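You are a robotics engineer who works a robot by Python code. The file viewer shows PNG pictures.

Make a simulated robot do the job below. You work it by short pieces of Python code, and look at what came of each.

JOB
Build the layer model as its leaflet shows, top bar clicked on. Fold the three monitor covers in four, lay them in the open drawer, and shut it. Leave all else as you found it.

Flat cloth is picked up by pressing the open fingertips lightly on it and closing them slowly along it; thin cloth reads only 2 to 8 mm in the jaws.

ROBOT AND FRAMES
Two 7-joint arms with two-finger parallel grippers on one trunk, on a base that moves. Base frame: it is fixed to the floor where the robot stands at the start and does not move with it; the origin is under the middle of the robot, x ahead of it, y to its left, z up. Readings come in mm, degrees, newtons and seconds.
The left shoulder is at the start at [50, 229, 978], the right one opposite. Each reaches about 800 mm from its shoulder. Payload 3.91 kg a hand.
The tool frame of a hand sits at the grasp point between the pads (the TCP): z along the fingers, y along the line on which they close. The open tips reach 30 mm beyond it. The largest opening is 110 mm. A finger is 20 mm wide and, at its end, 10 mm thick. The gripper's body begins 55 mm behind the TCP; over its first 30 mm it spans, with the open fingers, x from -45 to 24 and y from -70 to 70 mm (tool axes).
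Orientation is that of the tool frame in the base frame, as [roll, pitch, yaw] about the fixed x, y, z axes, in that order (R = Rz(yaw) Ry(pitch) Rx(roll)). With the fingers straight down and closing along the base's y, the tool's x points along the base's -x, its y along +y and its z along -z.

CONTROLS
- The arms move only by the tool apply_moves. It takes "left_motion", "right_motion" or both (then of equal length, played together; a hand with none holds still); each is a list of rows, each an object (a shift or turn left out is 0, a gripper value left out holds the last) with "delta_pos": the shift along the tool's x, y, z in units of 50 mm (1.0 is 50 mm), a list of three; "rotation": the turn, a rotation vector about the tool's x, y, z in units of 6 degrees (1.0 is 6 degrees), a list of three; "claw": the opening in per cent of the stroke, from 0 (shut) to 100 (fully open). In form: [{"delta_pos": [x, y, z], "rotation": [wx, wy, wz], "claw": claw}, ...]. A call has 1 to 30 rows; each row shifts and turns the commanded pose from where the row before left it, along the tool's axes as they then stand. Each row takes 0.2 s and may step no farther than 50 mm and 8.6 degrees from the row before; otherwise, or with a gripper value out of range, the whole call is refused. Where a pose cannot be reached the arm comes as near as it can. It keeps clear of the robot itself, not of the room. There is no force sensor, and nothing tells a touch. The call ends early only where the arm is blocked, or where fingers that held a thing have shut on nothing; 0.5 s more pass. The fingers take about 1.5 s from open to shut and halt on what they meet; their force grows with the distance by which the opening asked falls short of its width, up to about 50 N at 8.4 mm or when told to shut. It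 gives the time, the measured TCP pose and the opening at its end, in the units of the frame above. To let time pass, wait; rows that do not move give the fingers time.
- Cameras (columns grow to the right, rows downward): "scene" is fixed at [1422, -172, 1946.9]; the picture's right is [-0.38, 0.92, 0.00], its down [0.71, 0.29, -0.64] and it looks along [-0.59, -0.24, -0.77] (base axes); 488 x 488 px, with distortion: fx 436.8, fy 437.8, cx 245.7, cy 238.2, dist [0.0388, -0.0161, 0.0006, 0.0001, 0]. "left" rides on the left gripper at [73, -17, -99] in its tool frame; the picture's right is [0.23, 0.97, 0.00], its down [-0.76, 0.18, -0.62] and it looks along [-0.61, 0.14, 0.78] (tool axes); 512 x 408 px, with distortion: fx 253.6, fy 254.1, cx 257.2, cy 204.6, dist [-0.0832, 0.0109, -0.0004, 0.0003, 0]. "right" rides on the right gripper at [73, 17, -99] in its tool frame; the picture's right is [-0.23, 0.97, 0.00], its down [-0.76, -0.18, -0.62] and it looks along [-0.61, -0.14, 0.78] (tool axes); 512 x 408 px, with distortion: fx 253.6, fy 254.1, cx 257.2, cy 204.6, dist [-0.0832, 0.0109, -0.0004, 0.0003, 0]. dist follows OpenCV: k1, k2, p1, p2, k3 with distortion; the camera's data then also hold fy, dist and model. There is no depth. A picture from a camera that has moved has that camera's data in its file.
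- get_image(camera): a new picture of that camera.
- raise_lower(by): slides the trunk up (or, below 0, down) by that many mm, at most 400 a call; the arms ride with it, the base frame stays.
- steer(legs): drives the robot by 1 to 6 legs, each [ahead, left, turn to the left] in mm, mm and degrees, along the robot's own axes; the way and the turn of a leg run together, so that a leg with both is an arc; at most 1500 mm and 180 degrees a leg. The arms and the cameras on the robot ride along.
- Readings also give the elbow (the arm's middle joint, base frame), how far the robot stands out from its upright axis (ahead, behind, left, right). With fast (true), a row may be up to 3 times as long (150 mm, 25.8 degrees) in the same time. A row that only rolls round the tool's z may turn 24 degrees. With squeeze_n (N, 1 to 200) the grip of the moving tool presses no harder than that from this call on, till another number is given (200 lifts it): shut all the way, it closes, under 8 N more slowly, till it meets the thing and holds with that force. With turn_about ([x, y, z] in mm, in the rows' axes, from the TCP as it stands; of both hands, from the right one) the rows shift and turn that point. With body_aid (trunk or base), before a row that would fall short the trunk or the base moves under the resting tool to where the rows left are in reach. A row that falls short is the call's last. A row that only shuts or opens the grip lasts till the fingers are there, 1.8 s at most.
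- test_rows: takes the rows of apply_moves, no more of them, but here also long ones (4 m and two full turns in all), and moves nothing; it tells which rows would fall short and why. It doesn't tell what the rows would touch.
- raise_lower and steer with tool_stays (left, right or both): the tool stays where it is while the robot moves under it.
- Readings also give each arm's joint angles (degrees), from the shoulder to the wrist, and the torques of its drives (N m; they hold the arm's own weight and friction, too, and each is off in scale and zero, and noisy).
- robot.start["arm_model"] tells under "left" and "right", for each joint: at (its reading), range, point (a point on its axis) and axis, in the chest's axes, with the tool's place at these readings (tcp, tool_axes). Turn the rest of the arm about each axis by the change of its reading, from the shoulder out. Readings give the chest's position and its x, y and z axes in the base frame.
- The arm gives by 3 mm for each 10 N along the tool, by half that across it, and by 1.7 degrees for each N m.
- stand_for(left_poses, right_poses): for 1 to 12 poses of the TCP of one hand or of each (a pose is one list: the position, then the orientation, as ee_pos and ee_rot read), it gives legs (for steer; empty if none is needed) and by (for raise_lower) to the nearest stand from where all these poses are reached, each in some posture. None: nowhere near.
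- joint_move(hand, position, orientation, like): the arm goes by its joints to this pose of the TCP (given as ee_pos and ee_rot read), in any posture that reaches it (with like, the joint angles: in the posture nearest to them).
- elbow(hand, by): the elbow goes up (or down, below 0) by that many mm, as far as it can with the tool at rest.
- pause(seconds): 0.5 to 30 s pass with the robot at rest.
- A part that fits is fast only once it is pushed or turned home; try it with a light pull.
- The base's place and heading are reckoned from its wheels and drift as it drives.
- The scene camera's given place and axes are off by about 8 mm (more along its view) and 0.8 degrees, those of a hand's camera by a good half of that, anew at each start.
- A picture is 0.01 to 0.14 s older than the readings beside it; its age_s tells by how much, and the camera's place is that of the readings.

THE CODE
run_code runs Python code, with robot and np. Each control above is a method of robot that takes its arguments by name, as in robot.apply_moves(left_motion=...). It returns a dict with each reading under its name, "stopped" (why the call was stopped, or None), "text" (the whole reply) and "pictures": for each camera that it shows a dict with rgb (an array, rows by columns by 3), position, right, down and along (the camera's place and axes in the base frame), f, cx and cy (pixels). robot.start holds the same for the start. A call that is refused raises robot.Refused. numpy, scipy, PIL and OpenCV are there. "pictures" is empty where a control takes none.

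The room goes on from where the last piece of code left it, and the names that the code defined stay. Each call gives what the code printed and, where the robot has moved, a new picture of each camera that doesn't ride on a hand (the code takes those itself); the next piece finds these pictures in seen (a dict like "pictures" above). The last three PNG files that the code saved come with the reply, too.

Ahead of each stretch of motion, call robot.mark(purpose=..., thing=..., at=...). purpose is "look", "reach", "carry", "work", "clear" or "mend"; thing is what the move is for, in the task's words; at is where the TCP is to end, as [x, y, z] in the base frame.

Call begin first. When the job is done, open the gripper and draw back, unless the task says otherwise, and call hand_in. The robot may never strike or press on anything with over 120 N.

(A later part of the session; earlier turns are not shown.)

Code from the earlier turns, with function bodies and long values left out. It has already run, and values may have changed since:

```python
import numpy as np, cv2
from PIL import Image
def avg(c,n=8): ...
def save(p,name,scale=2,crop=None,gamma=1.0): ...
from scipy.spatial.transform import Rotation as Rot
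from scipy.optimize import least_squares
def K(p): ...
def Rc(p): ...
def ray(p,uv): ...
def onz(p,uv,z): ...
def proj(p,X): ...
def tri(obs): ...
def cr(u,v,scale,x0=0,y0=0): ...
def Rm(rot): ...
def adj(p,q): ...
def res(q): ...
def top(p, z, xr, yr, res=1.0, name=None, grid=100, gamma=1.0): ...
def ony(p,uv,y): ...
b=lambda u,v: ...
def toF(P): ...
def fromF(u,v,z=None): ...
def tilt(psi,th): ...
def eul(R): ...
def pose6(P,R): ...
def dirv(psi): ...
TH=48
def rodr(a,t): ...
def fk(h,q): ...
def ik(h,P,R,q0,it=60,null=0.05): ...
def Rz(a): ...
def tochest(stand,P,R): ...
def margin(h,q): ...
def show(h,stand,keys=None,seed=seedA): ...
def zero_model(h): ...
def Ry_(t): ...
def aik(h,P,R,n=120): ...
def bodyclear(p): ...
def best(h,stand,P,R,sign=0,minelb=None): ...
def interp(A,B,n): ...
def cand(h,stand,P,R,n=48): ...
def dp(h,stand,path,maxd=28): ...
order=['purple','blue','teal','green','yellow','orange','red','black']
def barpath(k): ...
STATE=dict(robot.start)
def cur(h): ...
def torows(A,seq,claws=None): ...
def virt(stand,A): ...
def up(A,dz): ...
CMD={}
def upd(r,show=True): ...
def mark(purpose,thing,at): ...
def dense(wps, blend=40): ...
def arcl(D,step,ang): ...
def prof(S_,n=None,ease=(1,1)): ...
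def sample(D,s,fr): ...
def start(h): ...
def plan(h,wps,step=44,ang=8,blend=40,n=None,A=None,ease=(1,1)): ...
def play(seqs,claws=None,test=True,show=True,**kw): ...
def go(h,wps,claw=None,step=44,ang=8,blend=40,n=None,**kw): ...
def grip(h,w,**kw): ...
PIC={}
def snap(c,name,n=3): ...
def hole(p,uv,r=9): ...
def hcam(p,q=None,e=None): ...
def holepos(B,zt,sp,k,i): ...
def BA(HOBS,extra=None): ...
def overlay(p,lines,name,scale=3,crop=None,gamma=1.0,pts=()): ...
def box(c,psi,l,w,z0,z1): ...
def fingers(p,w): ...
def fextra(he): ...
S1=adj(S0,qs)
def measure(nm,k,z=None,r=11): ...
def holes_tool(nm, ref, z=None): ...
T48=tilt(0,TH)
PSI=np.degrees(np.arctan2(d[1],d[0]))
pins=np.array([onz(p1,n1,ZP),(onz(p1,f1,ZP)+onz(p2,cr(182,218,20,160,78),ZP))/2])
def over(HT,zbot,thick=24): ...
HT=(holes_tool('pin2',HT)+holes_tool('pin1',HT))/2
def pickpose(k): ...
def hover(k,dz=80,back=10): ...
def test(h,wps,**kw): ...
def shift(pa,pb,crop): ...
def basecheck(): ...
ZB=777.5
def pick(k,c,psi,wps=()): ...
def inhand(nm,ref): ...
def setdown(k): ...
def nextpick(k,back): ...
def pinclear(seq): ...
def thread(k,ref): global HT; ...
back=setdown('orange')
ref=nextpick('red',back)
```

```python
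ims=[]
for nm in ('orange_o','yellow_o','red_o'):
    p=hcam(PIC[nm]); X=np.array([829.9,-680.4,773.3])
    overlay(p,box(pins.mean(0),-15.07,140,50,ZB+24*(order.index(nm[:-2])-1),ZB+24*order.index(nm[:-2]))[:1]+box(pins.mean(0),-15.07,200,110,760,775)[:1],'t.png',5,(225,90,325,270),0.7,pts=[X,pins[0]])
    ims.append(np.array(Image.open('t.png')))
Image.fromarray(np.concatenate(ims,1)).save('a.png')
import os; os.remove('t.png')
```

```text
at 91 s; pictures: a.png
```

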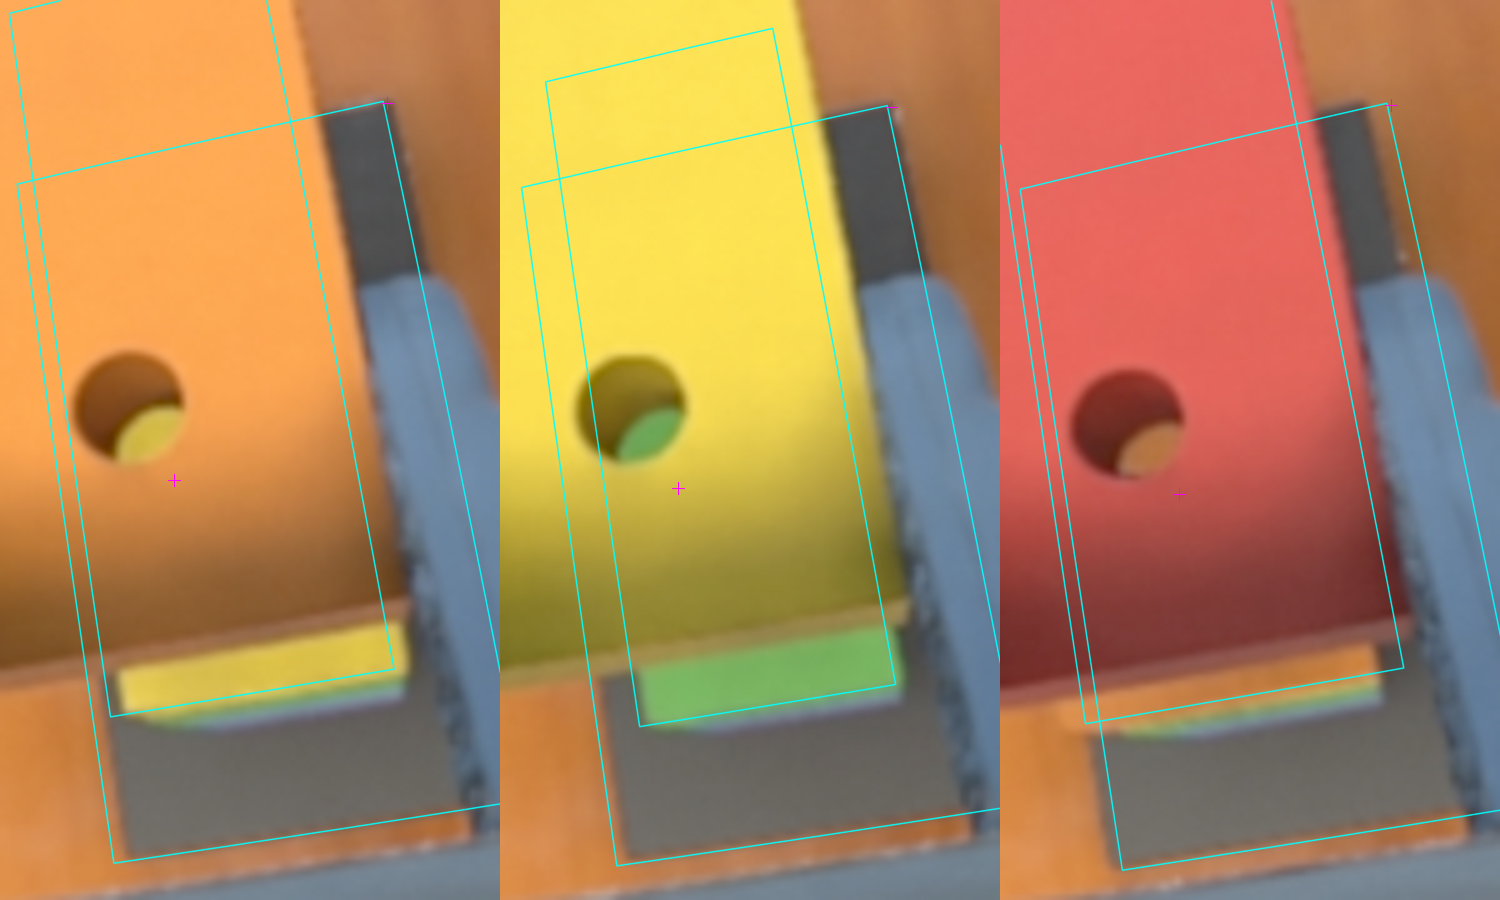

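```python
snap('right','red_o',8)
save(PIC['orange_o'],'a.png',2.4,None,0.7); save(PIC['red_o'],'b.png',2.4,None,0.7)
```

```text
at 91 s; pictures: a.png, b.png
```

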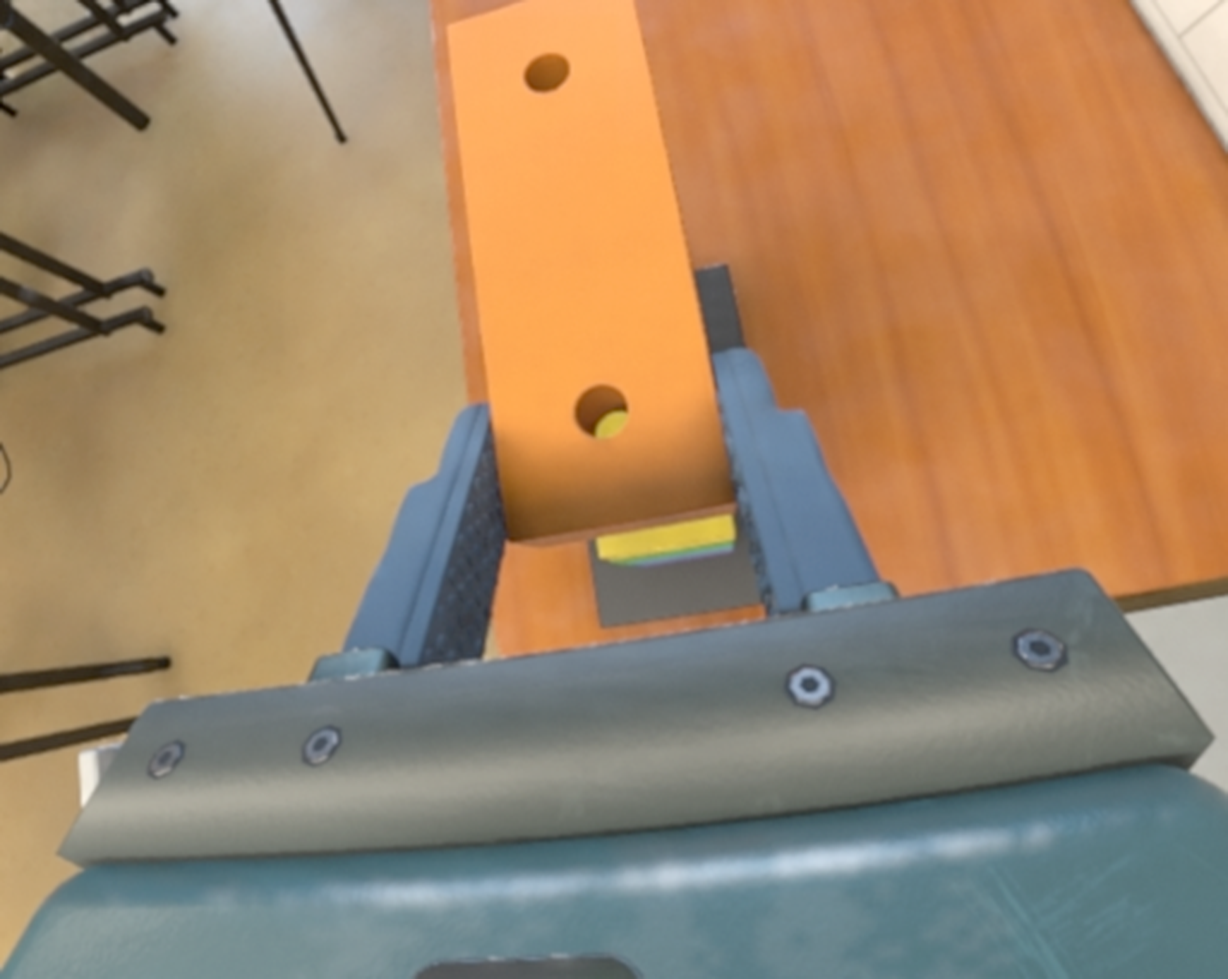

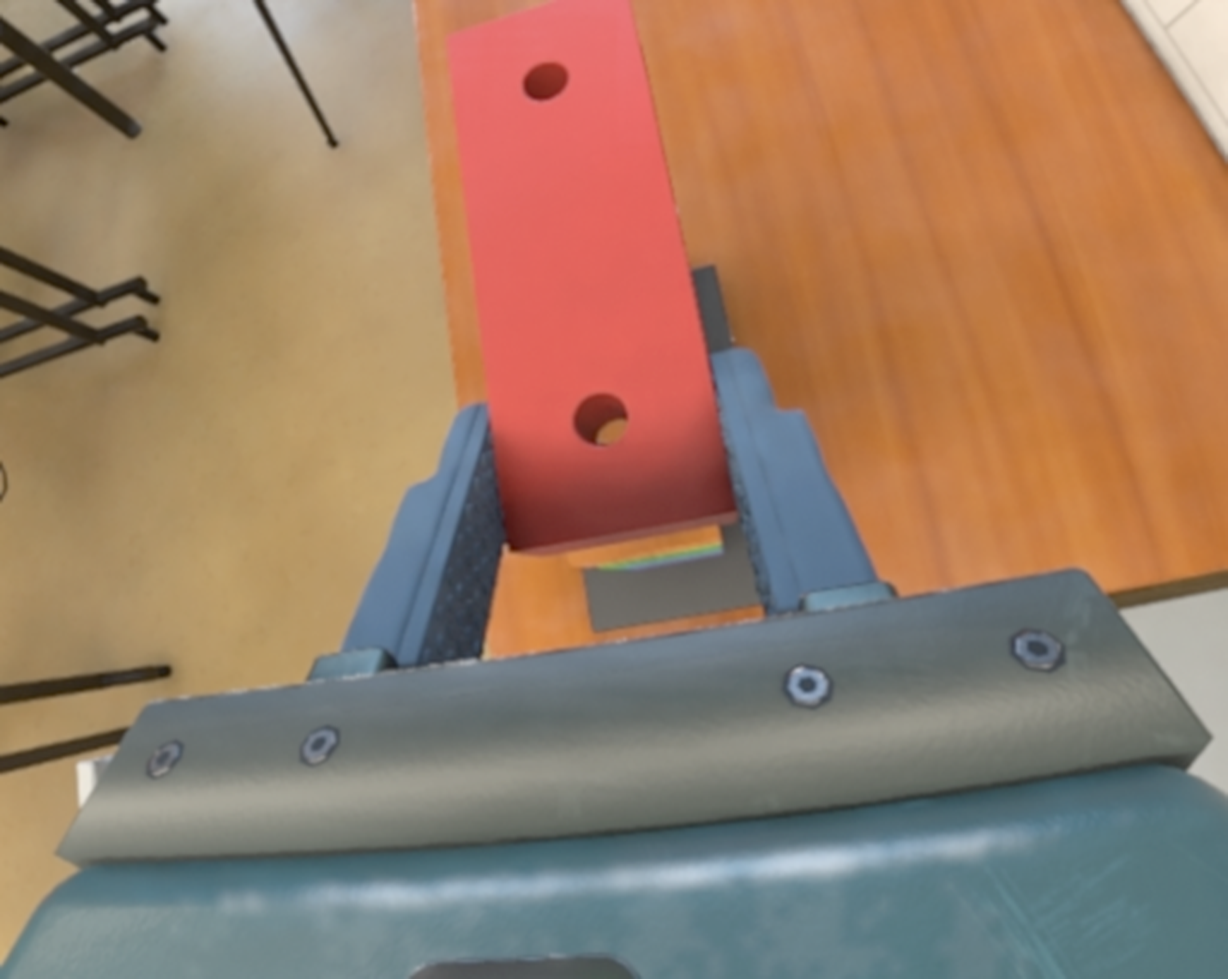

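```python
def gray(p): return cv2.cvtColor(p['rgb'],cv2.COLOR_RGB2GRAY).astype(np.float32)
def match(pa,pb,ua,ub,r=6):
    ga,gb=gray(pa),gray(pb); k=8
    T=cv2.resize(cv2.getRectSubPix(ga,(2*r+1,2*r+1),tuple(map(float,ua))),None,fx=k,fy=k,interpolation=cv2.INTER_CUBIC)
    I=cv2.resize(cv2.getRectSubPix(gb,(2*r+7,2*r+7),tuple(map(float,ub))),None,fx=k,fy=k,interpolation=cv2.INTER_CUBIC)
    m=cv2.matchTemplate(I,T,cv2.TM_CCOEFF_NORMED); _,mx,_,loc=cv2.minMaxLoc(m); return np.array(ub)+np.array(loc)/k-3,mx
F_=[((343,140),(333,145),0),((144,125),(135,133),10),((155,290),(150,297),10),((155,327),(150,334),10),((168,663),(168,671),0),((727,265),(715,266),777),((601,625),(593,629),777),((1181,39),(1168,25),790)]
pa=hcam(PIC['orange_o']); M_=[]
for ua,ub,z in F_:
    ua=cr(*ua,2.4); u2,mx=match(PIC['orange_o'],PIC['red_o'],ua,cr(*ub,2.4),4 if z==777 else 6); M_.append((onz(pa,ua,z),u2)); print(np.round(u2-ua,2).tolist(),round(mx,3))
def f(e):
    p=hcam(PIC['red_o'],None,e); return np.concatenate([(proj(p,X)[0]-u)/0.25 for X,u in M_]+[e[:3]/1.5,e[3:]/4])
s=least_squares(f,np.zeros(6)); eR=s.x; print(np.round(eR,2).tolist(),s.fun, np.sqrt(np.diag(np.linalg.inv(s.jac.T@s.jac))))
p=hcam(PIC['red_o'],None,eR)
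overlay(p,box(pins.mean(0),-15.07,140,50,ZB+24*5,ZB+24*6)[:1]+box(pins.mean(0),-15.07,200,110,760,775)[:1],'a.png',5,(215,90,325,270),0.7,pts=[pins[0]])
```

```text
[-3.54, 1.96] 0.996
[-4.0, 3.46] 0.991
[-2.46, 3.29] 0.988
[-2.33, 3.29] 0.99
[0.12, 3.46] 0.998
[-5.5, -0.08] 0.992
[-3.08, 2.04] 0.989
[-5.79, -3.71] 0.991
[-0.19, 0.18, -0.61, -2.11, -5.54, -1.28] [-0.7 -0.1  0.9 -0.4 -0.6  0.4 -0.1  0.5 -0.  -0.1  0.7  1.1 -0.5 -0.8  0.2 -0.4 -0.1  0.1 -0.4 -0.5 -1.4 -0.3] [0.  0.  0.  0.3 0.3 0.4]
at 91 s; pictures: a.png
```

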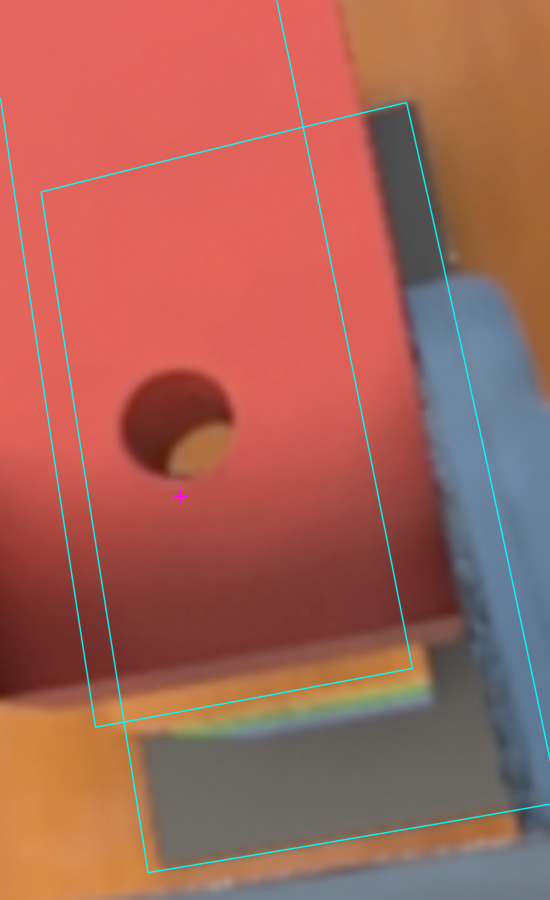

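```python
def corr(A,e): return (A[0]-e[3:],Rot.from_rotvec(-np.radians(e[:3])).as_matrix()@A[1])
HT=inhand('red_o',HT)
O=corr(over(HT,967),eR)
r=go('right',[O])
if r is not None:
    snap('right','red_o2',5)
    M2=[]
    for X,u in M_:
        p=hcam(PIC['red_o2'],None,eR); u2,mx=match(PIC['orange_o'],PIC['red_o2'],proj(pa,X)[0],proj(p,X)[0],4 if X[2]==777 else 6); M2.append((X,u2))
    e2=least_squares(lambda e:np.concatenate([(proj(hcam(PIC['red_o2'],None,e),X)[0]-u)/0.25 for X,u in M2]+[e[:3]/1.5,e[3:]/6]),eR).x
    P,R=cur('right'); Ht=P+e2[3:]+HT@(Rot.from_rotvec(np.radians(e2[:3])).as_matrix()@R).T; print(e2,Ht-pins)
```

```text
HT [[15.6, 0.7, -5.3], [105.7, 1.1, -5.3]]
t 91.7 right [ 691.  -580.   998.6] err [-0.4 -0.5  1. ] [ 0.4  0.  -0.2] grip 49.6 q [-66. 141.  17.  78.  47. -26. -68.] chest z 1249.8
[-0.2  0.1 -0.5 -2.7 -5.  -1.7] [[-0.8 -0.1 35. ]
 [-1.4 -0.2 35. ]]
at 92 s; pictures: scene
```

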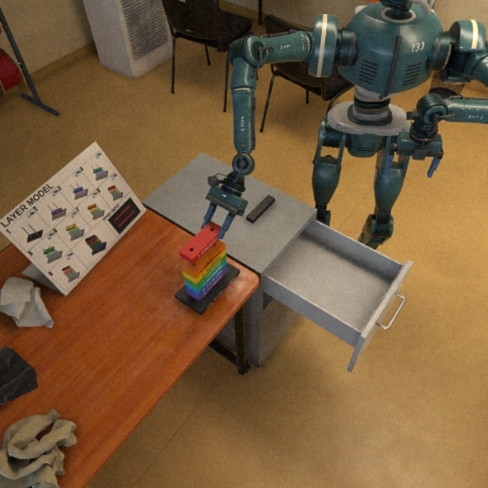

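```python
r=upd(robot.raise_lower(by=-29)); CMD.clear()
p=snap('right','red_t'); overlay(hcam(p,None,e2),[],'a.png',3,(120,0,380,260),pts=pins)
```

```text
t 92.7 stopped None
  left [351.1, -105.7, 1068.5] [179.8, -0.1, -165.6] grip 109.9 q [ 88.  28. -81. 106.  91. -98.  78.]
  right [690.9, -579.6, 969.6] [-179.2, -48.0, -15.4] grip 49.6 q [-66. 141.  17.  78.  48. -26. -68.]
at 93 s; pictures: scene, a.png
```

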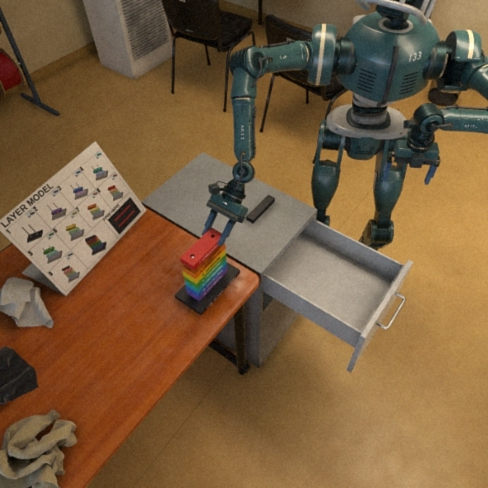

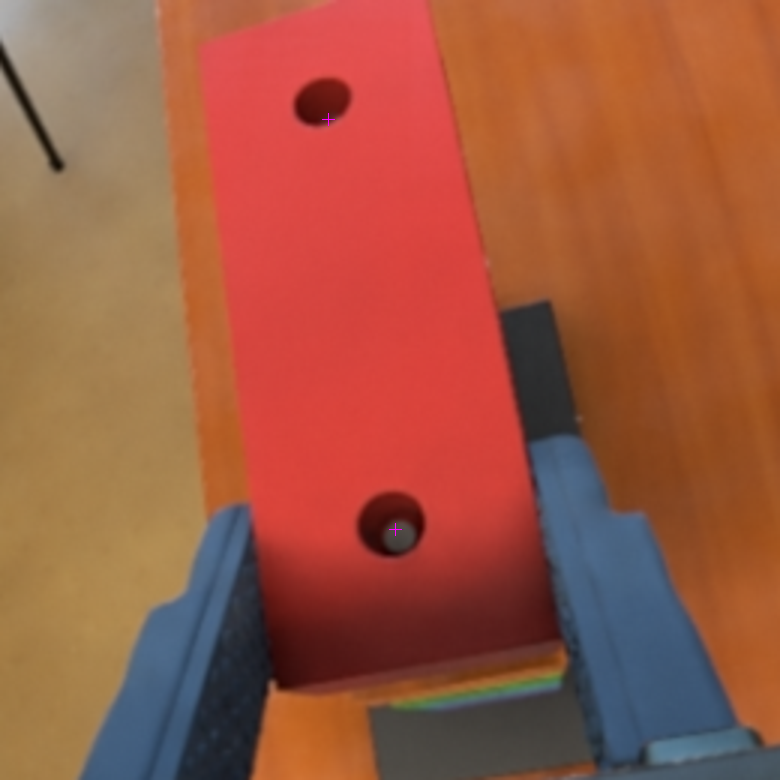

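```python
r=upd(robot.raise_lower(by=-17.5)); CMD.clear()
A=start('right'); back=(A[0]-75*dirv(PSI)+[0,0,35],A[1])
mark('clear','red layer',back[0]); grip('right',68)
p=snap('right','red_r',4); save(p,'a.png',2)
bh=hcam(PIC['blue_h']); gg=hcam(PIC['green_g'])
c_=[cr(*q,6,275,0) for q in [(90,166),(265,89),(658,820),(455,903)]]; g_=[cr(*q,4,70,30) for q in [(96,135),(241,76),(136,905)]]
print(tri([(bh,c_[0]),(gg,g_[0])]),tri([(bh,c_[1]),(gg,g_[1])]),tri([(bh,c_[3]),(gg,g_[2])]),sep='\n')
for z in (780,782,784):
    C=np.array([onz(bh,u,z) for u in c_]); print(z,C.mean(0),[np.linalg.norm(C[i]-C[(i+1)%4]).round(1) for i in range(4)],np.degrees(np.arctan2(*(C[0]+C[1]-C[2]-C[3])[1::-1])))
print(onz(bh,cr(436,945,6,275,0),761.7),onz(bh,cr(95,250,6,275,0),761.7))
```

```text
t 93.7 stopped None
  left [351.2, -105.9, 1051.2] [179.8, -0.1, -165.6] grip 109.9 q [ 89.  28. -81. 106.  91. -98.  78.]
  right [690.9, -579.8, 952.0] [-179.2, -48.0, -15.4] grip 49.6 q [-66. 141.  17.  78.  48. -26. -69.]
t 94.7 right [ 691.  -579.7  951.9] err [ 0.1  0.1 -0.1] [0. 0. 0.] grip 67.7 q [-66. 141.  17.  78.  48. -26. -69.] chest z 1203.0
(array([ 447.5, -561.4,  780.1]), [array([0.1, 0.6]), array([-0.3, -0.7])])
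(array([ 439.7, -590.9,  780.8]), [array([0.1, 0.5]), array([-0.2, -0.7])])
(array([ 314.7, -526.5,  779.4]), [array([-0.2, -0.4]), array([0.2, 0.6])])
780 [ 377.5 -558.9  780. ] [np.float64(30.9), np.float64(138.9), np.float64(30.6), np.float64(138.6)] -14.953218212205833
782 [ 376.5 -557.9  782. ] [np.float64(30.6), np.float64(137.6), np.float64(30.3), np.float64(137.3)] -14.95321821220587
784 [ 375.6 -556.8  784. ] [np.float64(30.3), np.float64(136.3), np.float64(30.0), np.float64(135.9)] -14.953218212205845
[ 314.  -526.6  761.7] [ 448.1 -561.6  761.7]
at 95 s; pictures: scene, a.png
```

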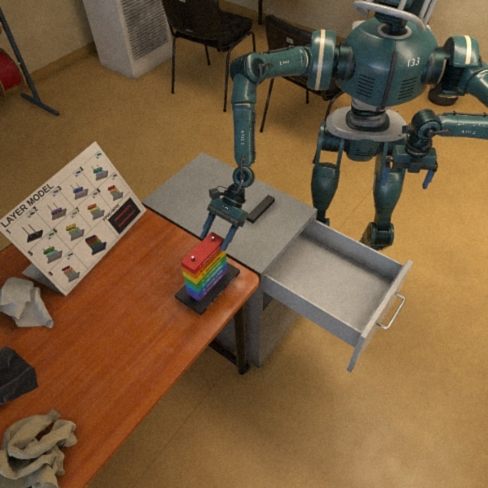

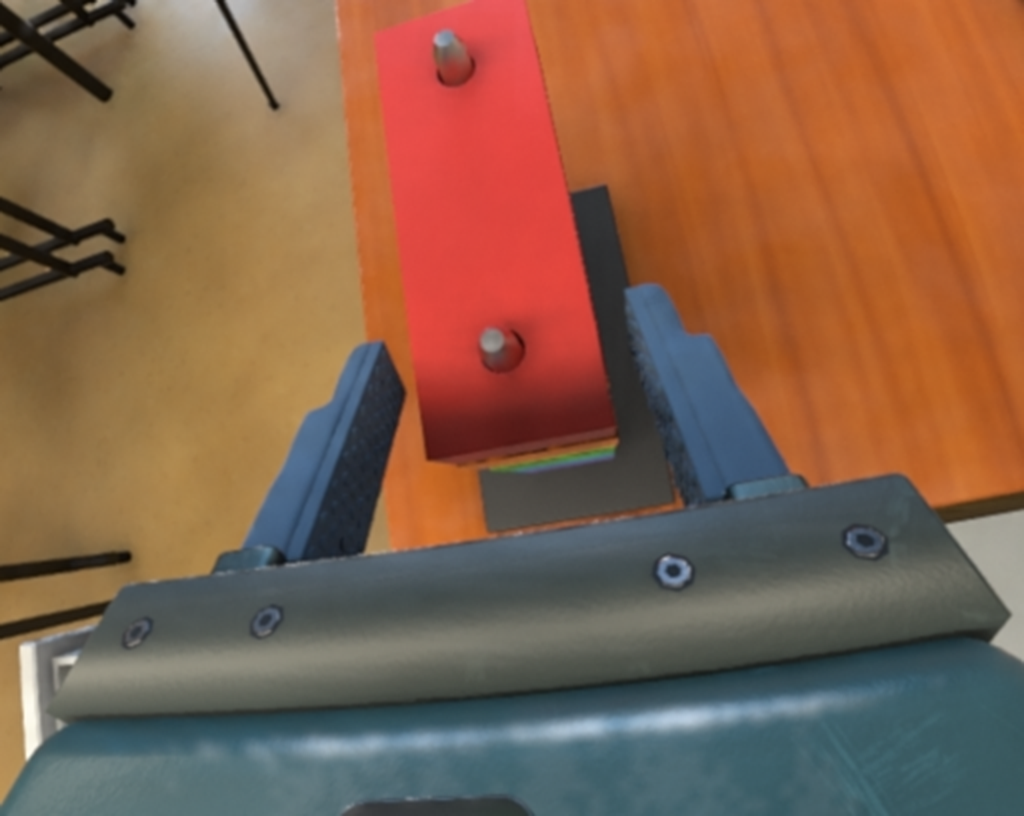

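```python
BC=np.array([377.8,-559.2,792.3]); Bpsi=-14.95; BOFF=18
GB=(BC-BOFF*dirv(Bpsi),tilt(Bpsi,TH)); HB=up(GB,80)
pcen=pins.mean(0); OB=(np.array([pcen[0],pcen[1],998])-BOFF*dirv(-15.0),tilt(-15,TH))
print(test('right',[back,HB,GB,up(GB,110),OB,up(OB,-35)]))
print(test('right',[back]))
def standnow():
    c=STATE['chest position']; a=STATE['chest axes'][0]; return (c[0],c[1],np.degrees(np.arctan2(a[1],a[0])),c[2])
for A in (back,HB,GB,OB,up(OB,-35)):
    sc,q,El,W=best('right',standnow(),*A,sign=-1); print(sc,q)
```

```text
right hand would fall short: row 2, 3, 4, 6 (row 2: joint 1 at its end (1 is at the shoulder); short by 33.0 mm and 0.0 degrees; another posture of the arm reaches the last pose; with body_aid the robot looks for a place from which the rows are in reach)
every row is in reach
42.88093709479938 [  86.6   68.4 -102.   101.1   36.2  -59.6  -97. ]
5.653811208826596 [  79.1   79.2 -138.   138.3   -8.7  -78.9  -55.6]
20.04958130197457 [  57.3   69.1 -126.   124.   -14.8  -77.6  -46.7]
29.581210180000085 [  94.2   53.4 -113.    67.2   54.5  -42.9 -112.9]
28.379844715374105 [  90.5   51.8 -114.5   64.8   52.   -39.3 -108.7]
at 95 s; pictures: scene
```

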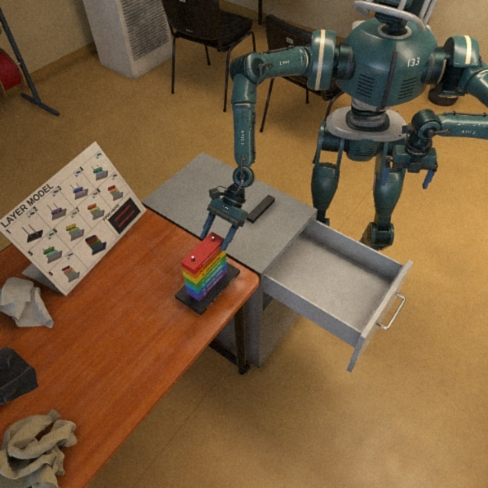

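```python
def toworld(stand,P): return Rz(stand[2])@P+np.array([stand[0],stand[1],stand[3]])
sn=standnow(); qn=np.array(STATE['right_joint angles'])
for bk,dz in ((150,60),(220,60),(280,50)):
    A=start('right'); Bk=(A[0]-bk*dirv(PSI)+[0,0,dz],A[1]); print(bk,test('right',[back,Bk]))
    Q,M,El,W=aik('right',*tochest(sn,*Bk),360); ok=M>0; i=np.argmin(np.where(ok,np.abs(Q-qn).sum(1),1e9)); q0=Q[i]
    H2=up(GB,130); Q,M,El,W=aik('right',*tochest(sn,*H2),360); ok=(M>4)&(Q[:,5]<0)&(Q[:,1]<85); i=np.argmin(np.where(ok,np.abs(Q-np.array([30,65,-95,135,-20,-85,-55])).sum(1),1e9)); q1=Q[i]
    print(q0,q1)
    print(np.array([[*toF(toworld(sn,fk('right',q0*(1-t)+q1*t)[0])),toworld(sn,fk('right',q0*(1-t)+q1*t)[0])[2]] for t in np.linspace(0,1,7)]).round().tolist())
```

```text
150 every row is in reach
[-43.  123.7  17.4 119.6  38.  -54.7 -67.9] [117.9  23.7 168.  146.1   2.2 -78.7   1.5]
[[-74.0, -110.0, 1012.0], [-85.0, -83.0, 1371.0], [-309.0, -272.0, 1610.0], [-565.0, -520.0, 1507.0], [-616.0, -608.0, 1164.0], [-439.0, -454.0, 903.0], [-251.0, -168.0, 922.0]]
220 every row is in reach
[-40.4 119.1  16.9 134.1  33.7 -66.4 -63.4] [117.9  23.7 168.  146.1   2.2 -78.7   1.5]
[[-144.0, -108.0, 1012.0], [-135.0, -81.0, 1349.0], [-334.0, -260.0, 1576.0], [-568.0, -497.0, 1482.0], [-613.0, -585.0, 1160.0], [-441.0, -443.0, 909.0], [-251.0, -168.0, 922.0]]
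280 right hand would fall short: row 2 (row 2: joint 4 at its end (1 is at the shoulder); short by 6.0 mm and 0.0 degrees; the last pose is in reach with the trunk moved by 50.0 mm; with body_aid the robot looks for a place from which the rows are in reach)
[141.    6.2 172.3 144.8  17.7 -52.    2.4] [117.9  23.7 168.  146.1   2.2 -78.7   1.5]
[[-204.0, -106.0, 1002.0], [-209.0, -114.0, 987.0], [-215.0, -124.0, 972.0], [-222.0, -134.0, 958.0], [-231.0, -145.0, 945.0], [-240.0, -156.0, 933.0], [-251.0, -168.0, 922.0]]
at 95 s; pictures: scene
```

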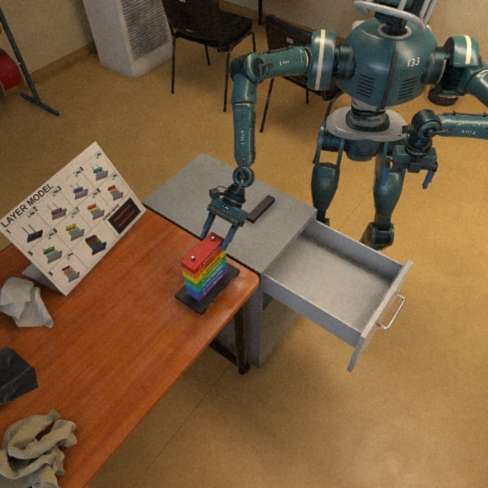

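```python
sn2=(*sn[:3],sn[3]+50)
for bk,dz in ((100,70),(150,60),(200,55)):
    A=start('right'); Bk=(A[0]-bk*dirv(PSI)+[0,0,dz],A[1]); print(bk,test('right',[up(Bk,-50)]))
    Q,M,El,W=aik('right',*tochest(sn2,*Bk),360); ok=M>0; i=np.argmin(np.where(ok,np.abs(Q-qn).sum(1),1e9)); q0=Q[i]
    H2=up(GB,85); Q,M,El,W=aik('right',*tochest(sn2,*H2),360); ok=(M>4)&(Q[:,5]<0)&(Q[:,1]<85); i=np.argmin(np.where(ok,np.abs(Q-np.array([20,65,-85,135,-20,-85,-55])).sum(1),1e9)); q1=Q[i]
    print(q0,q1,ok.any())
    print(np.array([[*toF(toworld(sn2,fk('right',q0*(1-t)+q1*t)[0])),toworld(sn2,fk('right',q0*(1-t)+q1*t)[0])[2]] for t in np.linspace(0,1,7)]).round().tolist())
```

```text
100 every row is in reach
[-53.5 130.5  17.3 106.2  35.1 -44.7 -61.9] [ 21.2  76.8 -81.7 130.5 -15.  -75.6 -61.9] True
[[-24.0, -112.0, 1022.0], [-33.0, -226.0, 1027.0], [-72.0, -301.0, 1006.0], [-121.0, -327.0, 966.0], [-170.0, -305.0, 922.0], [-212.0, -246.0, 889.0], [-251.0, -168.0, 877.0]]
150 every row is in reach
[-52.8 127.3  17.  116.7  29.2 -53.1 -56.9] [ 21.2  76.8 -81.7 130.5 -15.  -75.6 -61.9] True
[[-74.0, -110.0, 1012.0], [-75.0, -208.0, 1017.0], [-102.0, -274.0, 1000.0], [-141.0, -299.0, 965.0], [-181.0, -284.0, 926.0], [-217.0, -235.0, 893.0], [-251.0, -168.0, 877.0]]
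200 every row is in reach
[-53.2 124.6  17.1 126.5  24.9 -61.8 -53.4] [ 21.2  76.8 -81.7 130.5 -15.  -75.6 -61.9] True
[[-124.0, -108.0, 1007.0], [-116.0, -193.0, 1011.0], [-133.0, -252.0, 997.0], [-161.0, -277.0, 967.0], [-193.0, -266.0, 930.0], [-223.0, -227.0, 897.0], [-251.0, -168.0, 877.0]]
at 95 s; pictures: scene
```

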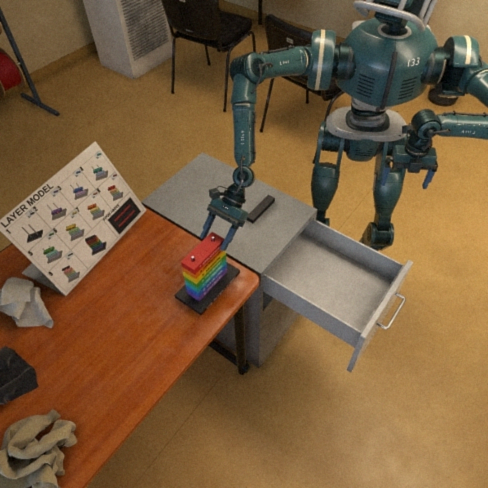

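```python
r=upd(robot.raise_lower(by=47),False); CMD.clear()
mark('reach','top bar',GB[0])
A=start('right'); go('right',[(A[0]-180*dirv(PSI)+[0,0,8],A[1])],claw=52)
H2=up(GB,85)
r=upd(robot.joint_move(hand='right',position=[float(x) for x in H2[0]],orientation=[float(x) for x in eul(H2[1])],like=[21,72,-85,131,-15,-78,-60])); CMD.clear()
p=snap('right','black_h',4); overlay(hcam(p),box(BC,Bpsi,140,30,762,780),'a.png',2.4,gamma=0.7)
```

```text
t 97.5 right [ 516.9 -532.2 1006.3] err [-0.1 -0.6  0.4] [ 0.1 -0.2 -0.1] grip 51.4 q [-52. 127.  16. 123.  26. -58. -53.] chest z 1250.7
t 100.8 stopped None
  left [350.5, -105.8, 1097.4] [179.8, -0.1, -165.6] grip 109.9 q [ 88.  28. -81. 107.  91. -98.  78.]
  right [359.5, -554.1, 876.6] [-179.8, -48.2, -15.2] grip 51.4 q [ 20.  77. -81. 131. -15. -76. -62.]
at 101 s; pictures: scene, a.png
```

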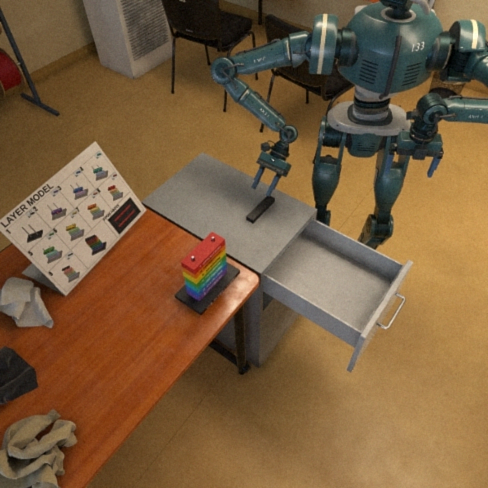

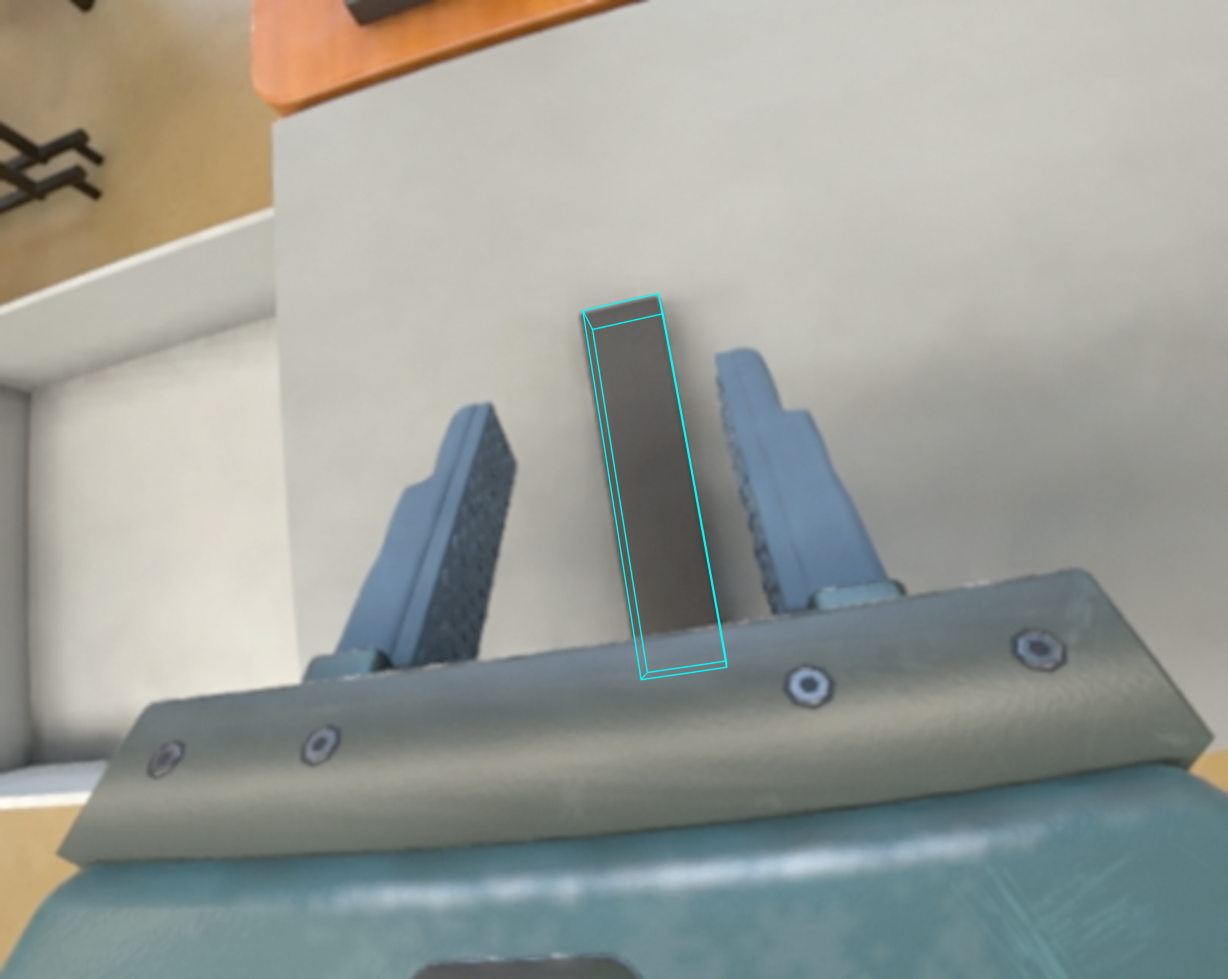

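```python
GB=(GB[0]+0.7*dirv(Bpsi+90),GB[1])
go('right',[GB],step=35)
p=snap('right','black_g',4)
grip('right',0,squeeze_n=200)
p=snap('right','black_c',6); overlay(hcam(p),box(BC,Bpsi,140,30,762,780),'a.png',4,(170,30,360,290),gamma=0.6)
print(test('right',[up(GB,110),up(OB,20),OB,up(OB,-35)]))
```

```text
t 102.2 right [ 360.8 -554.4  792.5] err [ 0.2 -0.5  0.2] [-0.2  0.1  0.3] grip 51.4 q [ 16.  66. -83. 114. -22. -71. -57.] chest z 1250.5
t 103.0 right [ 360.7 -554.4  792.6] err [ 0.1 -0.5  0.3] [-0.1  0.2  0.3] grip 31.1 q [ 16.  66. -83. 114. -22. -71. -57.] chest z 1250.5
every row is in reach
at 103 s; pictures: scene, a.png
```

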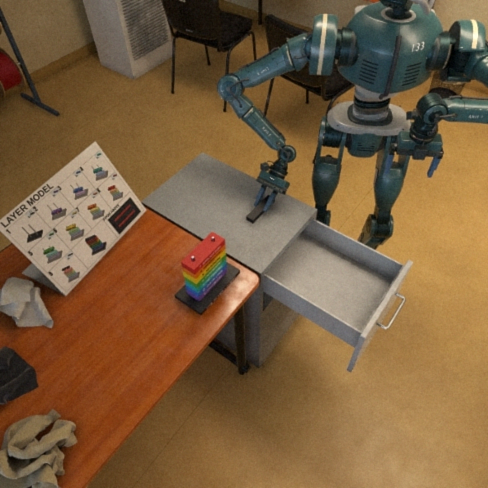

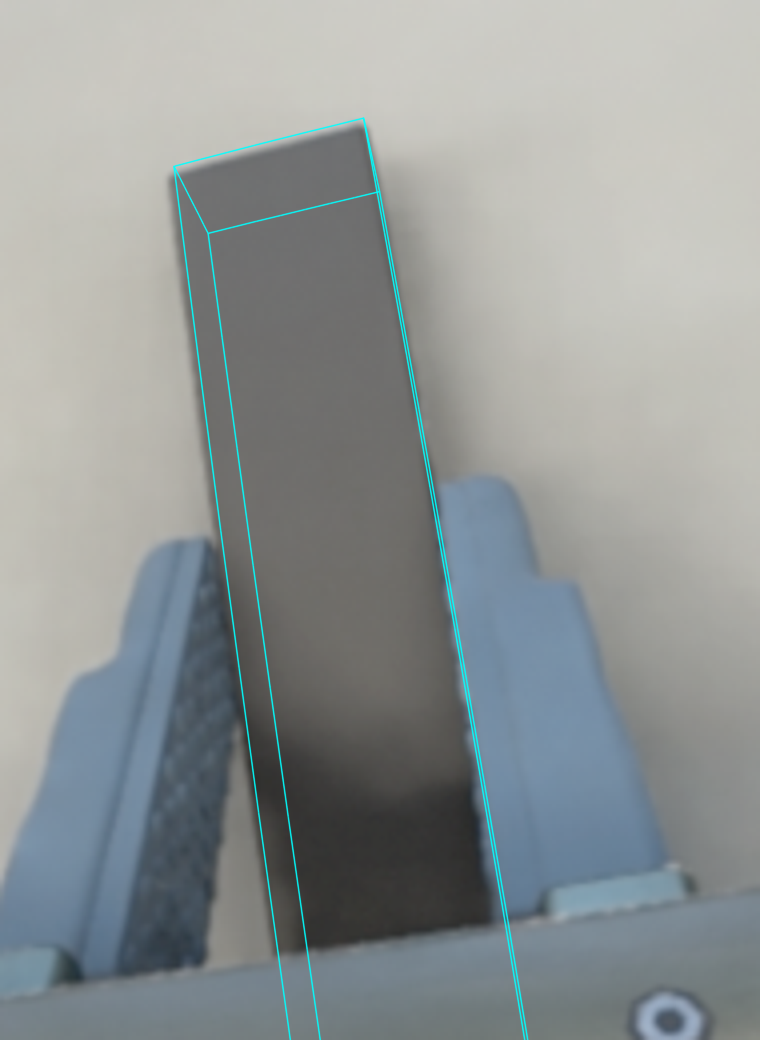

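```python
p=hcam(PIC['black_c']); P,R=cur('right')
fc=np.array([onz(p,cr(*q,4,170,30),779.6) for q in [(171,177),(366,125)]]); print(fc,np.linalg.norm(fc[0]-fc[1]))
fm=R.T@(fc.mean(0)-P)@T48.T; print('far end in hand',fm)
ctr=fm-[69.6,0,0]
HT=np.array([[ctr[0]-45,0.2,fm[2]],[ctr[0]+45,0.2,fm[2]]])@T48; print(HT@T48.T)
mark('carry','top bar',over(HT,945.5,18)[0])
A=start('right'); O=over(HT,965,18); mid=over(HT,982,18); lift=up(A,110)
far=(mid[0]*0.55+lift[0]*0.45,mid[1]); far[0][2]=mid[0][2]
go('right',[lift,far,O],blend=[0,60,80,0])
p=snap('right','black_o',8); save(p,'b.png',2.4,None,0.7)
overlay(hcam(p),box(pins.mean(0),-15.0,140,50,ZB+24*6,ZB+24*7)[:1]+box(pins.mean(0),-15.0,140,32,965,983)[:1],'a.png',4,(170,30,360,290),0.7,pts=pins)
```

```text
[[ 448.  -561.7  779.6]
 [ 440.5 -591.7  779.6]] 30.94130828427092
far end in hand [ 86.5  -0.4 -12.7]
[[-28.1   0.2 -12.7]
 [ 61.9   0.2 -12.7]]
STOPPED stopped in row 8 (right hand): the held thing left the tool; the commanded pose is now the measured one
time: 104.8
left_ee_pos: [350.8, -105.8, 1097.3]
left_ee_rot: [179.8, -0.1, -165.6]
left_grip_width: 109.9
left_joint angles: [88.4, 28.1, -81.3, 106.6, 91.0, -98.2, 78.4]
left_joint torques: [17.26, 1.01, 8.27, 0.39, -0.05, -0.11, -0.13]
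left_elbow: [202.9, 151.9, 1244.9]
right_ee_pos: [492.0, -568.3, 972.5]
right_ee_rot: [179.5, -47.5, -14.4]
right_grip_width: 0.0
right_joint angles: [36.6, 80.2, -64.4, 124.0, 16.7, -67.1, -87.1]
right_joint torques: [6.89, 7.48, 5.52, 2.04, -0.78, 0.02, 0.02]
right_elbow: [197.0, -767.1, 1198.9]
right joints allow a turn about the tool's z of: [350.0, -90.0]
trunk travel left (down, up): [-470.0, 33.0]
robot x, y, heading: [-36.1, -274.3, 14.4]
stands out: [460.0, 300.0, 420.0, 600.0]
chest position: [-30.1, -277.0, 1250.5]
chest axes: [[0.9688, 0.2479, -0.0003], [-0.2479, 0.9688, 0.0], [0.0003, 0.0001, 1.0]]
stopped in row 8 (right hand): the held thing left the tool; the commanded pose is now the measured one
at 105 s; pictures: scene, b.png, a.png
```

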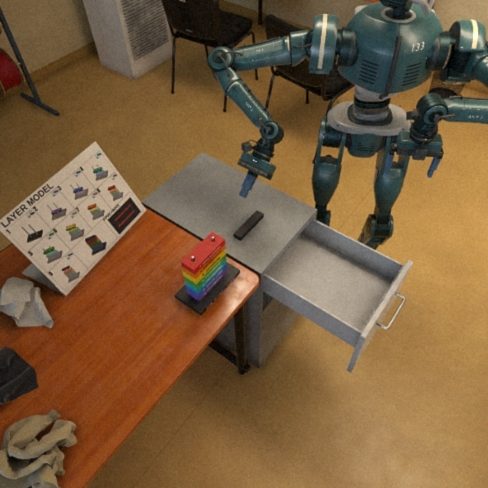

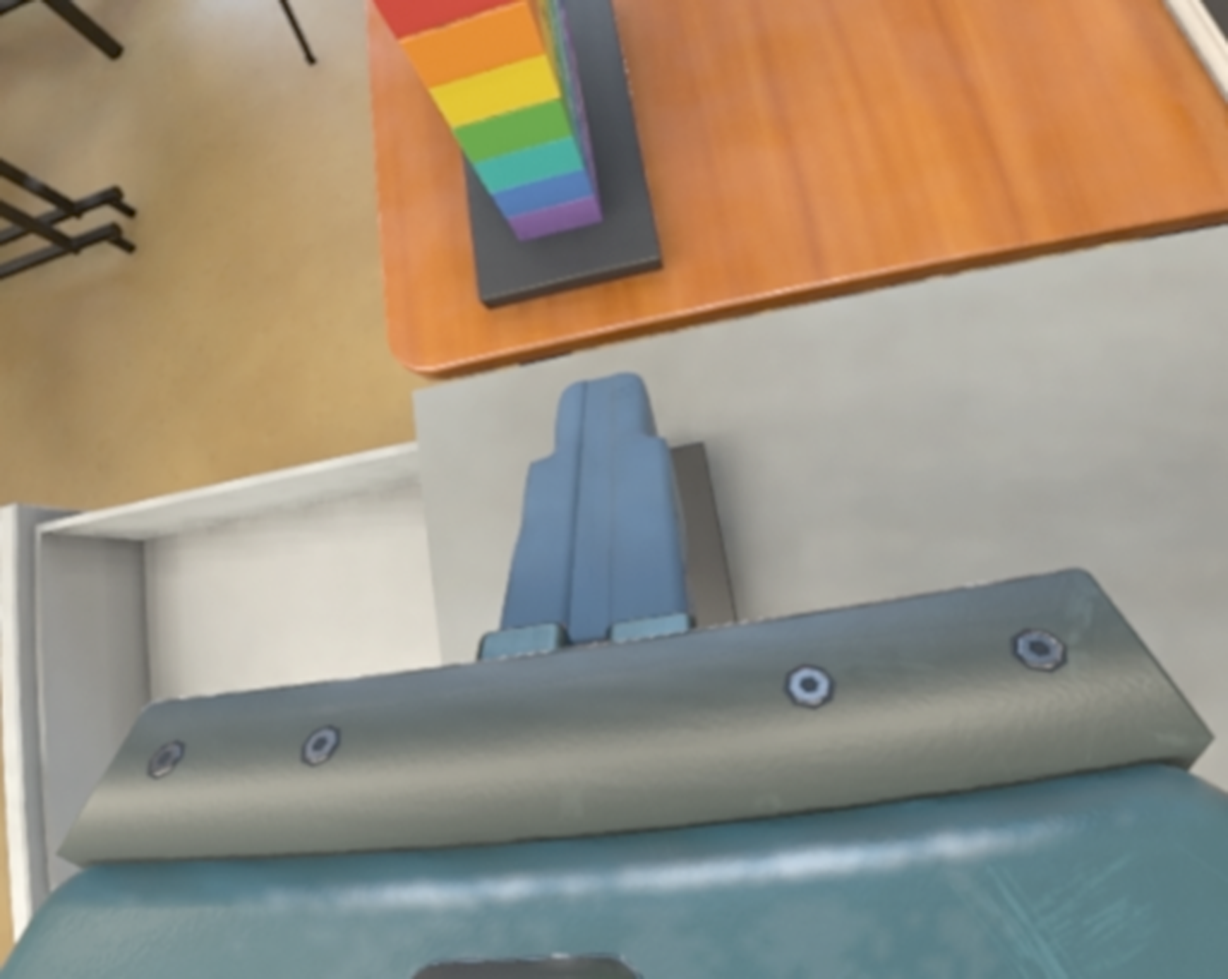

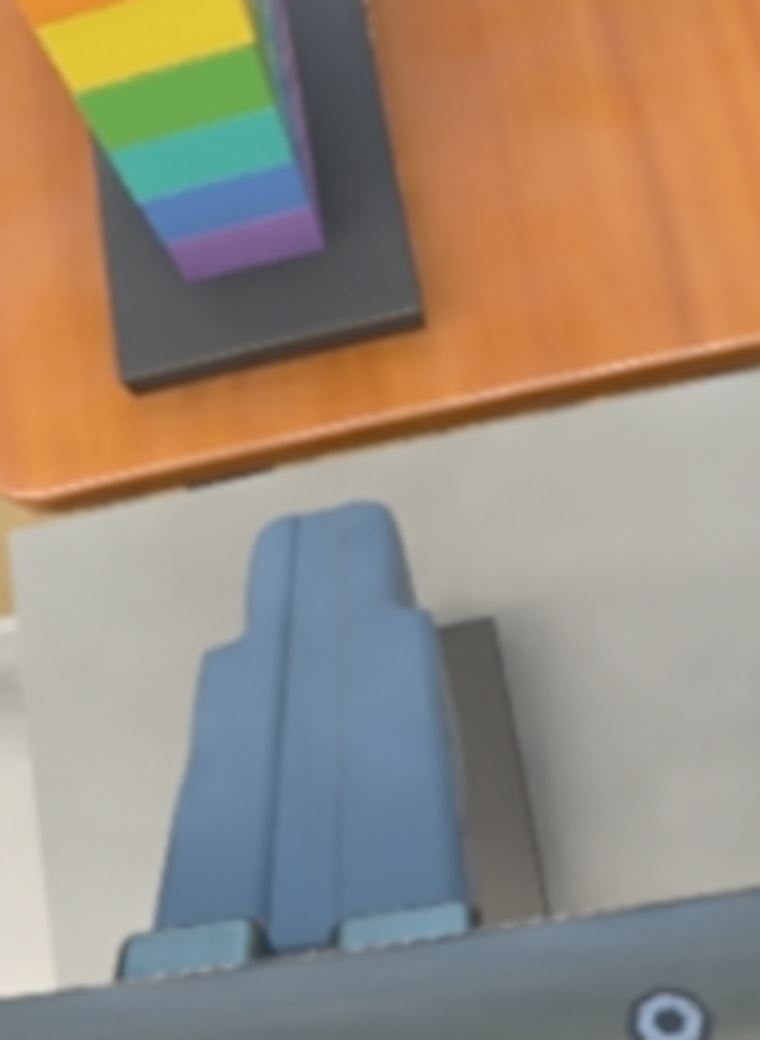

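```python
s_=snap('scene','s',16)
save(s_,'a.png',16,(222,200,278,250),0.6)
top(dict(S1,rgb=s_['rgb']),780,(350,620),(-680,-470),0.25,'b.png',50,0.6);
save(PIC['teal_g'],'c.png',6,(335,0,512,110),0.5)
```

```text
at 105 s; pictures: a.png, b.png, c.png
```

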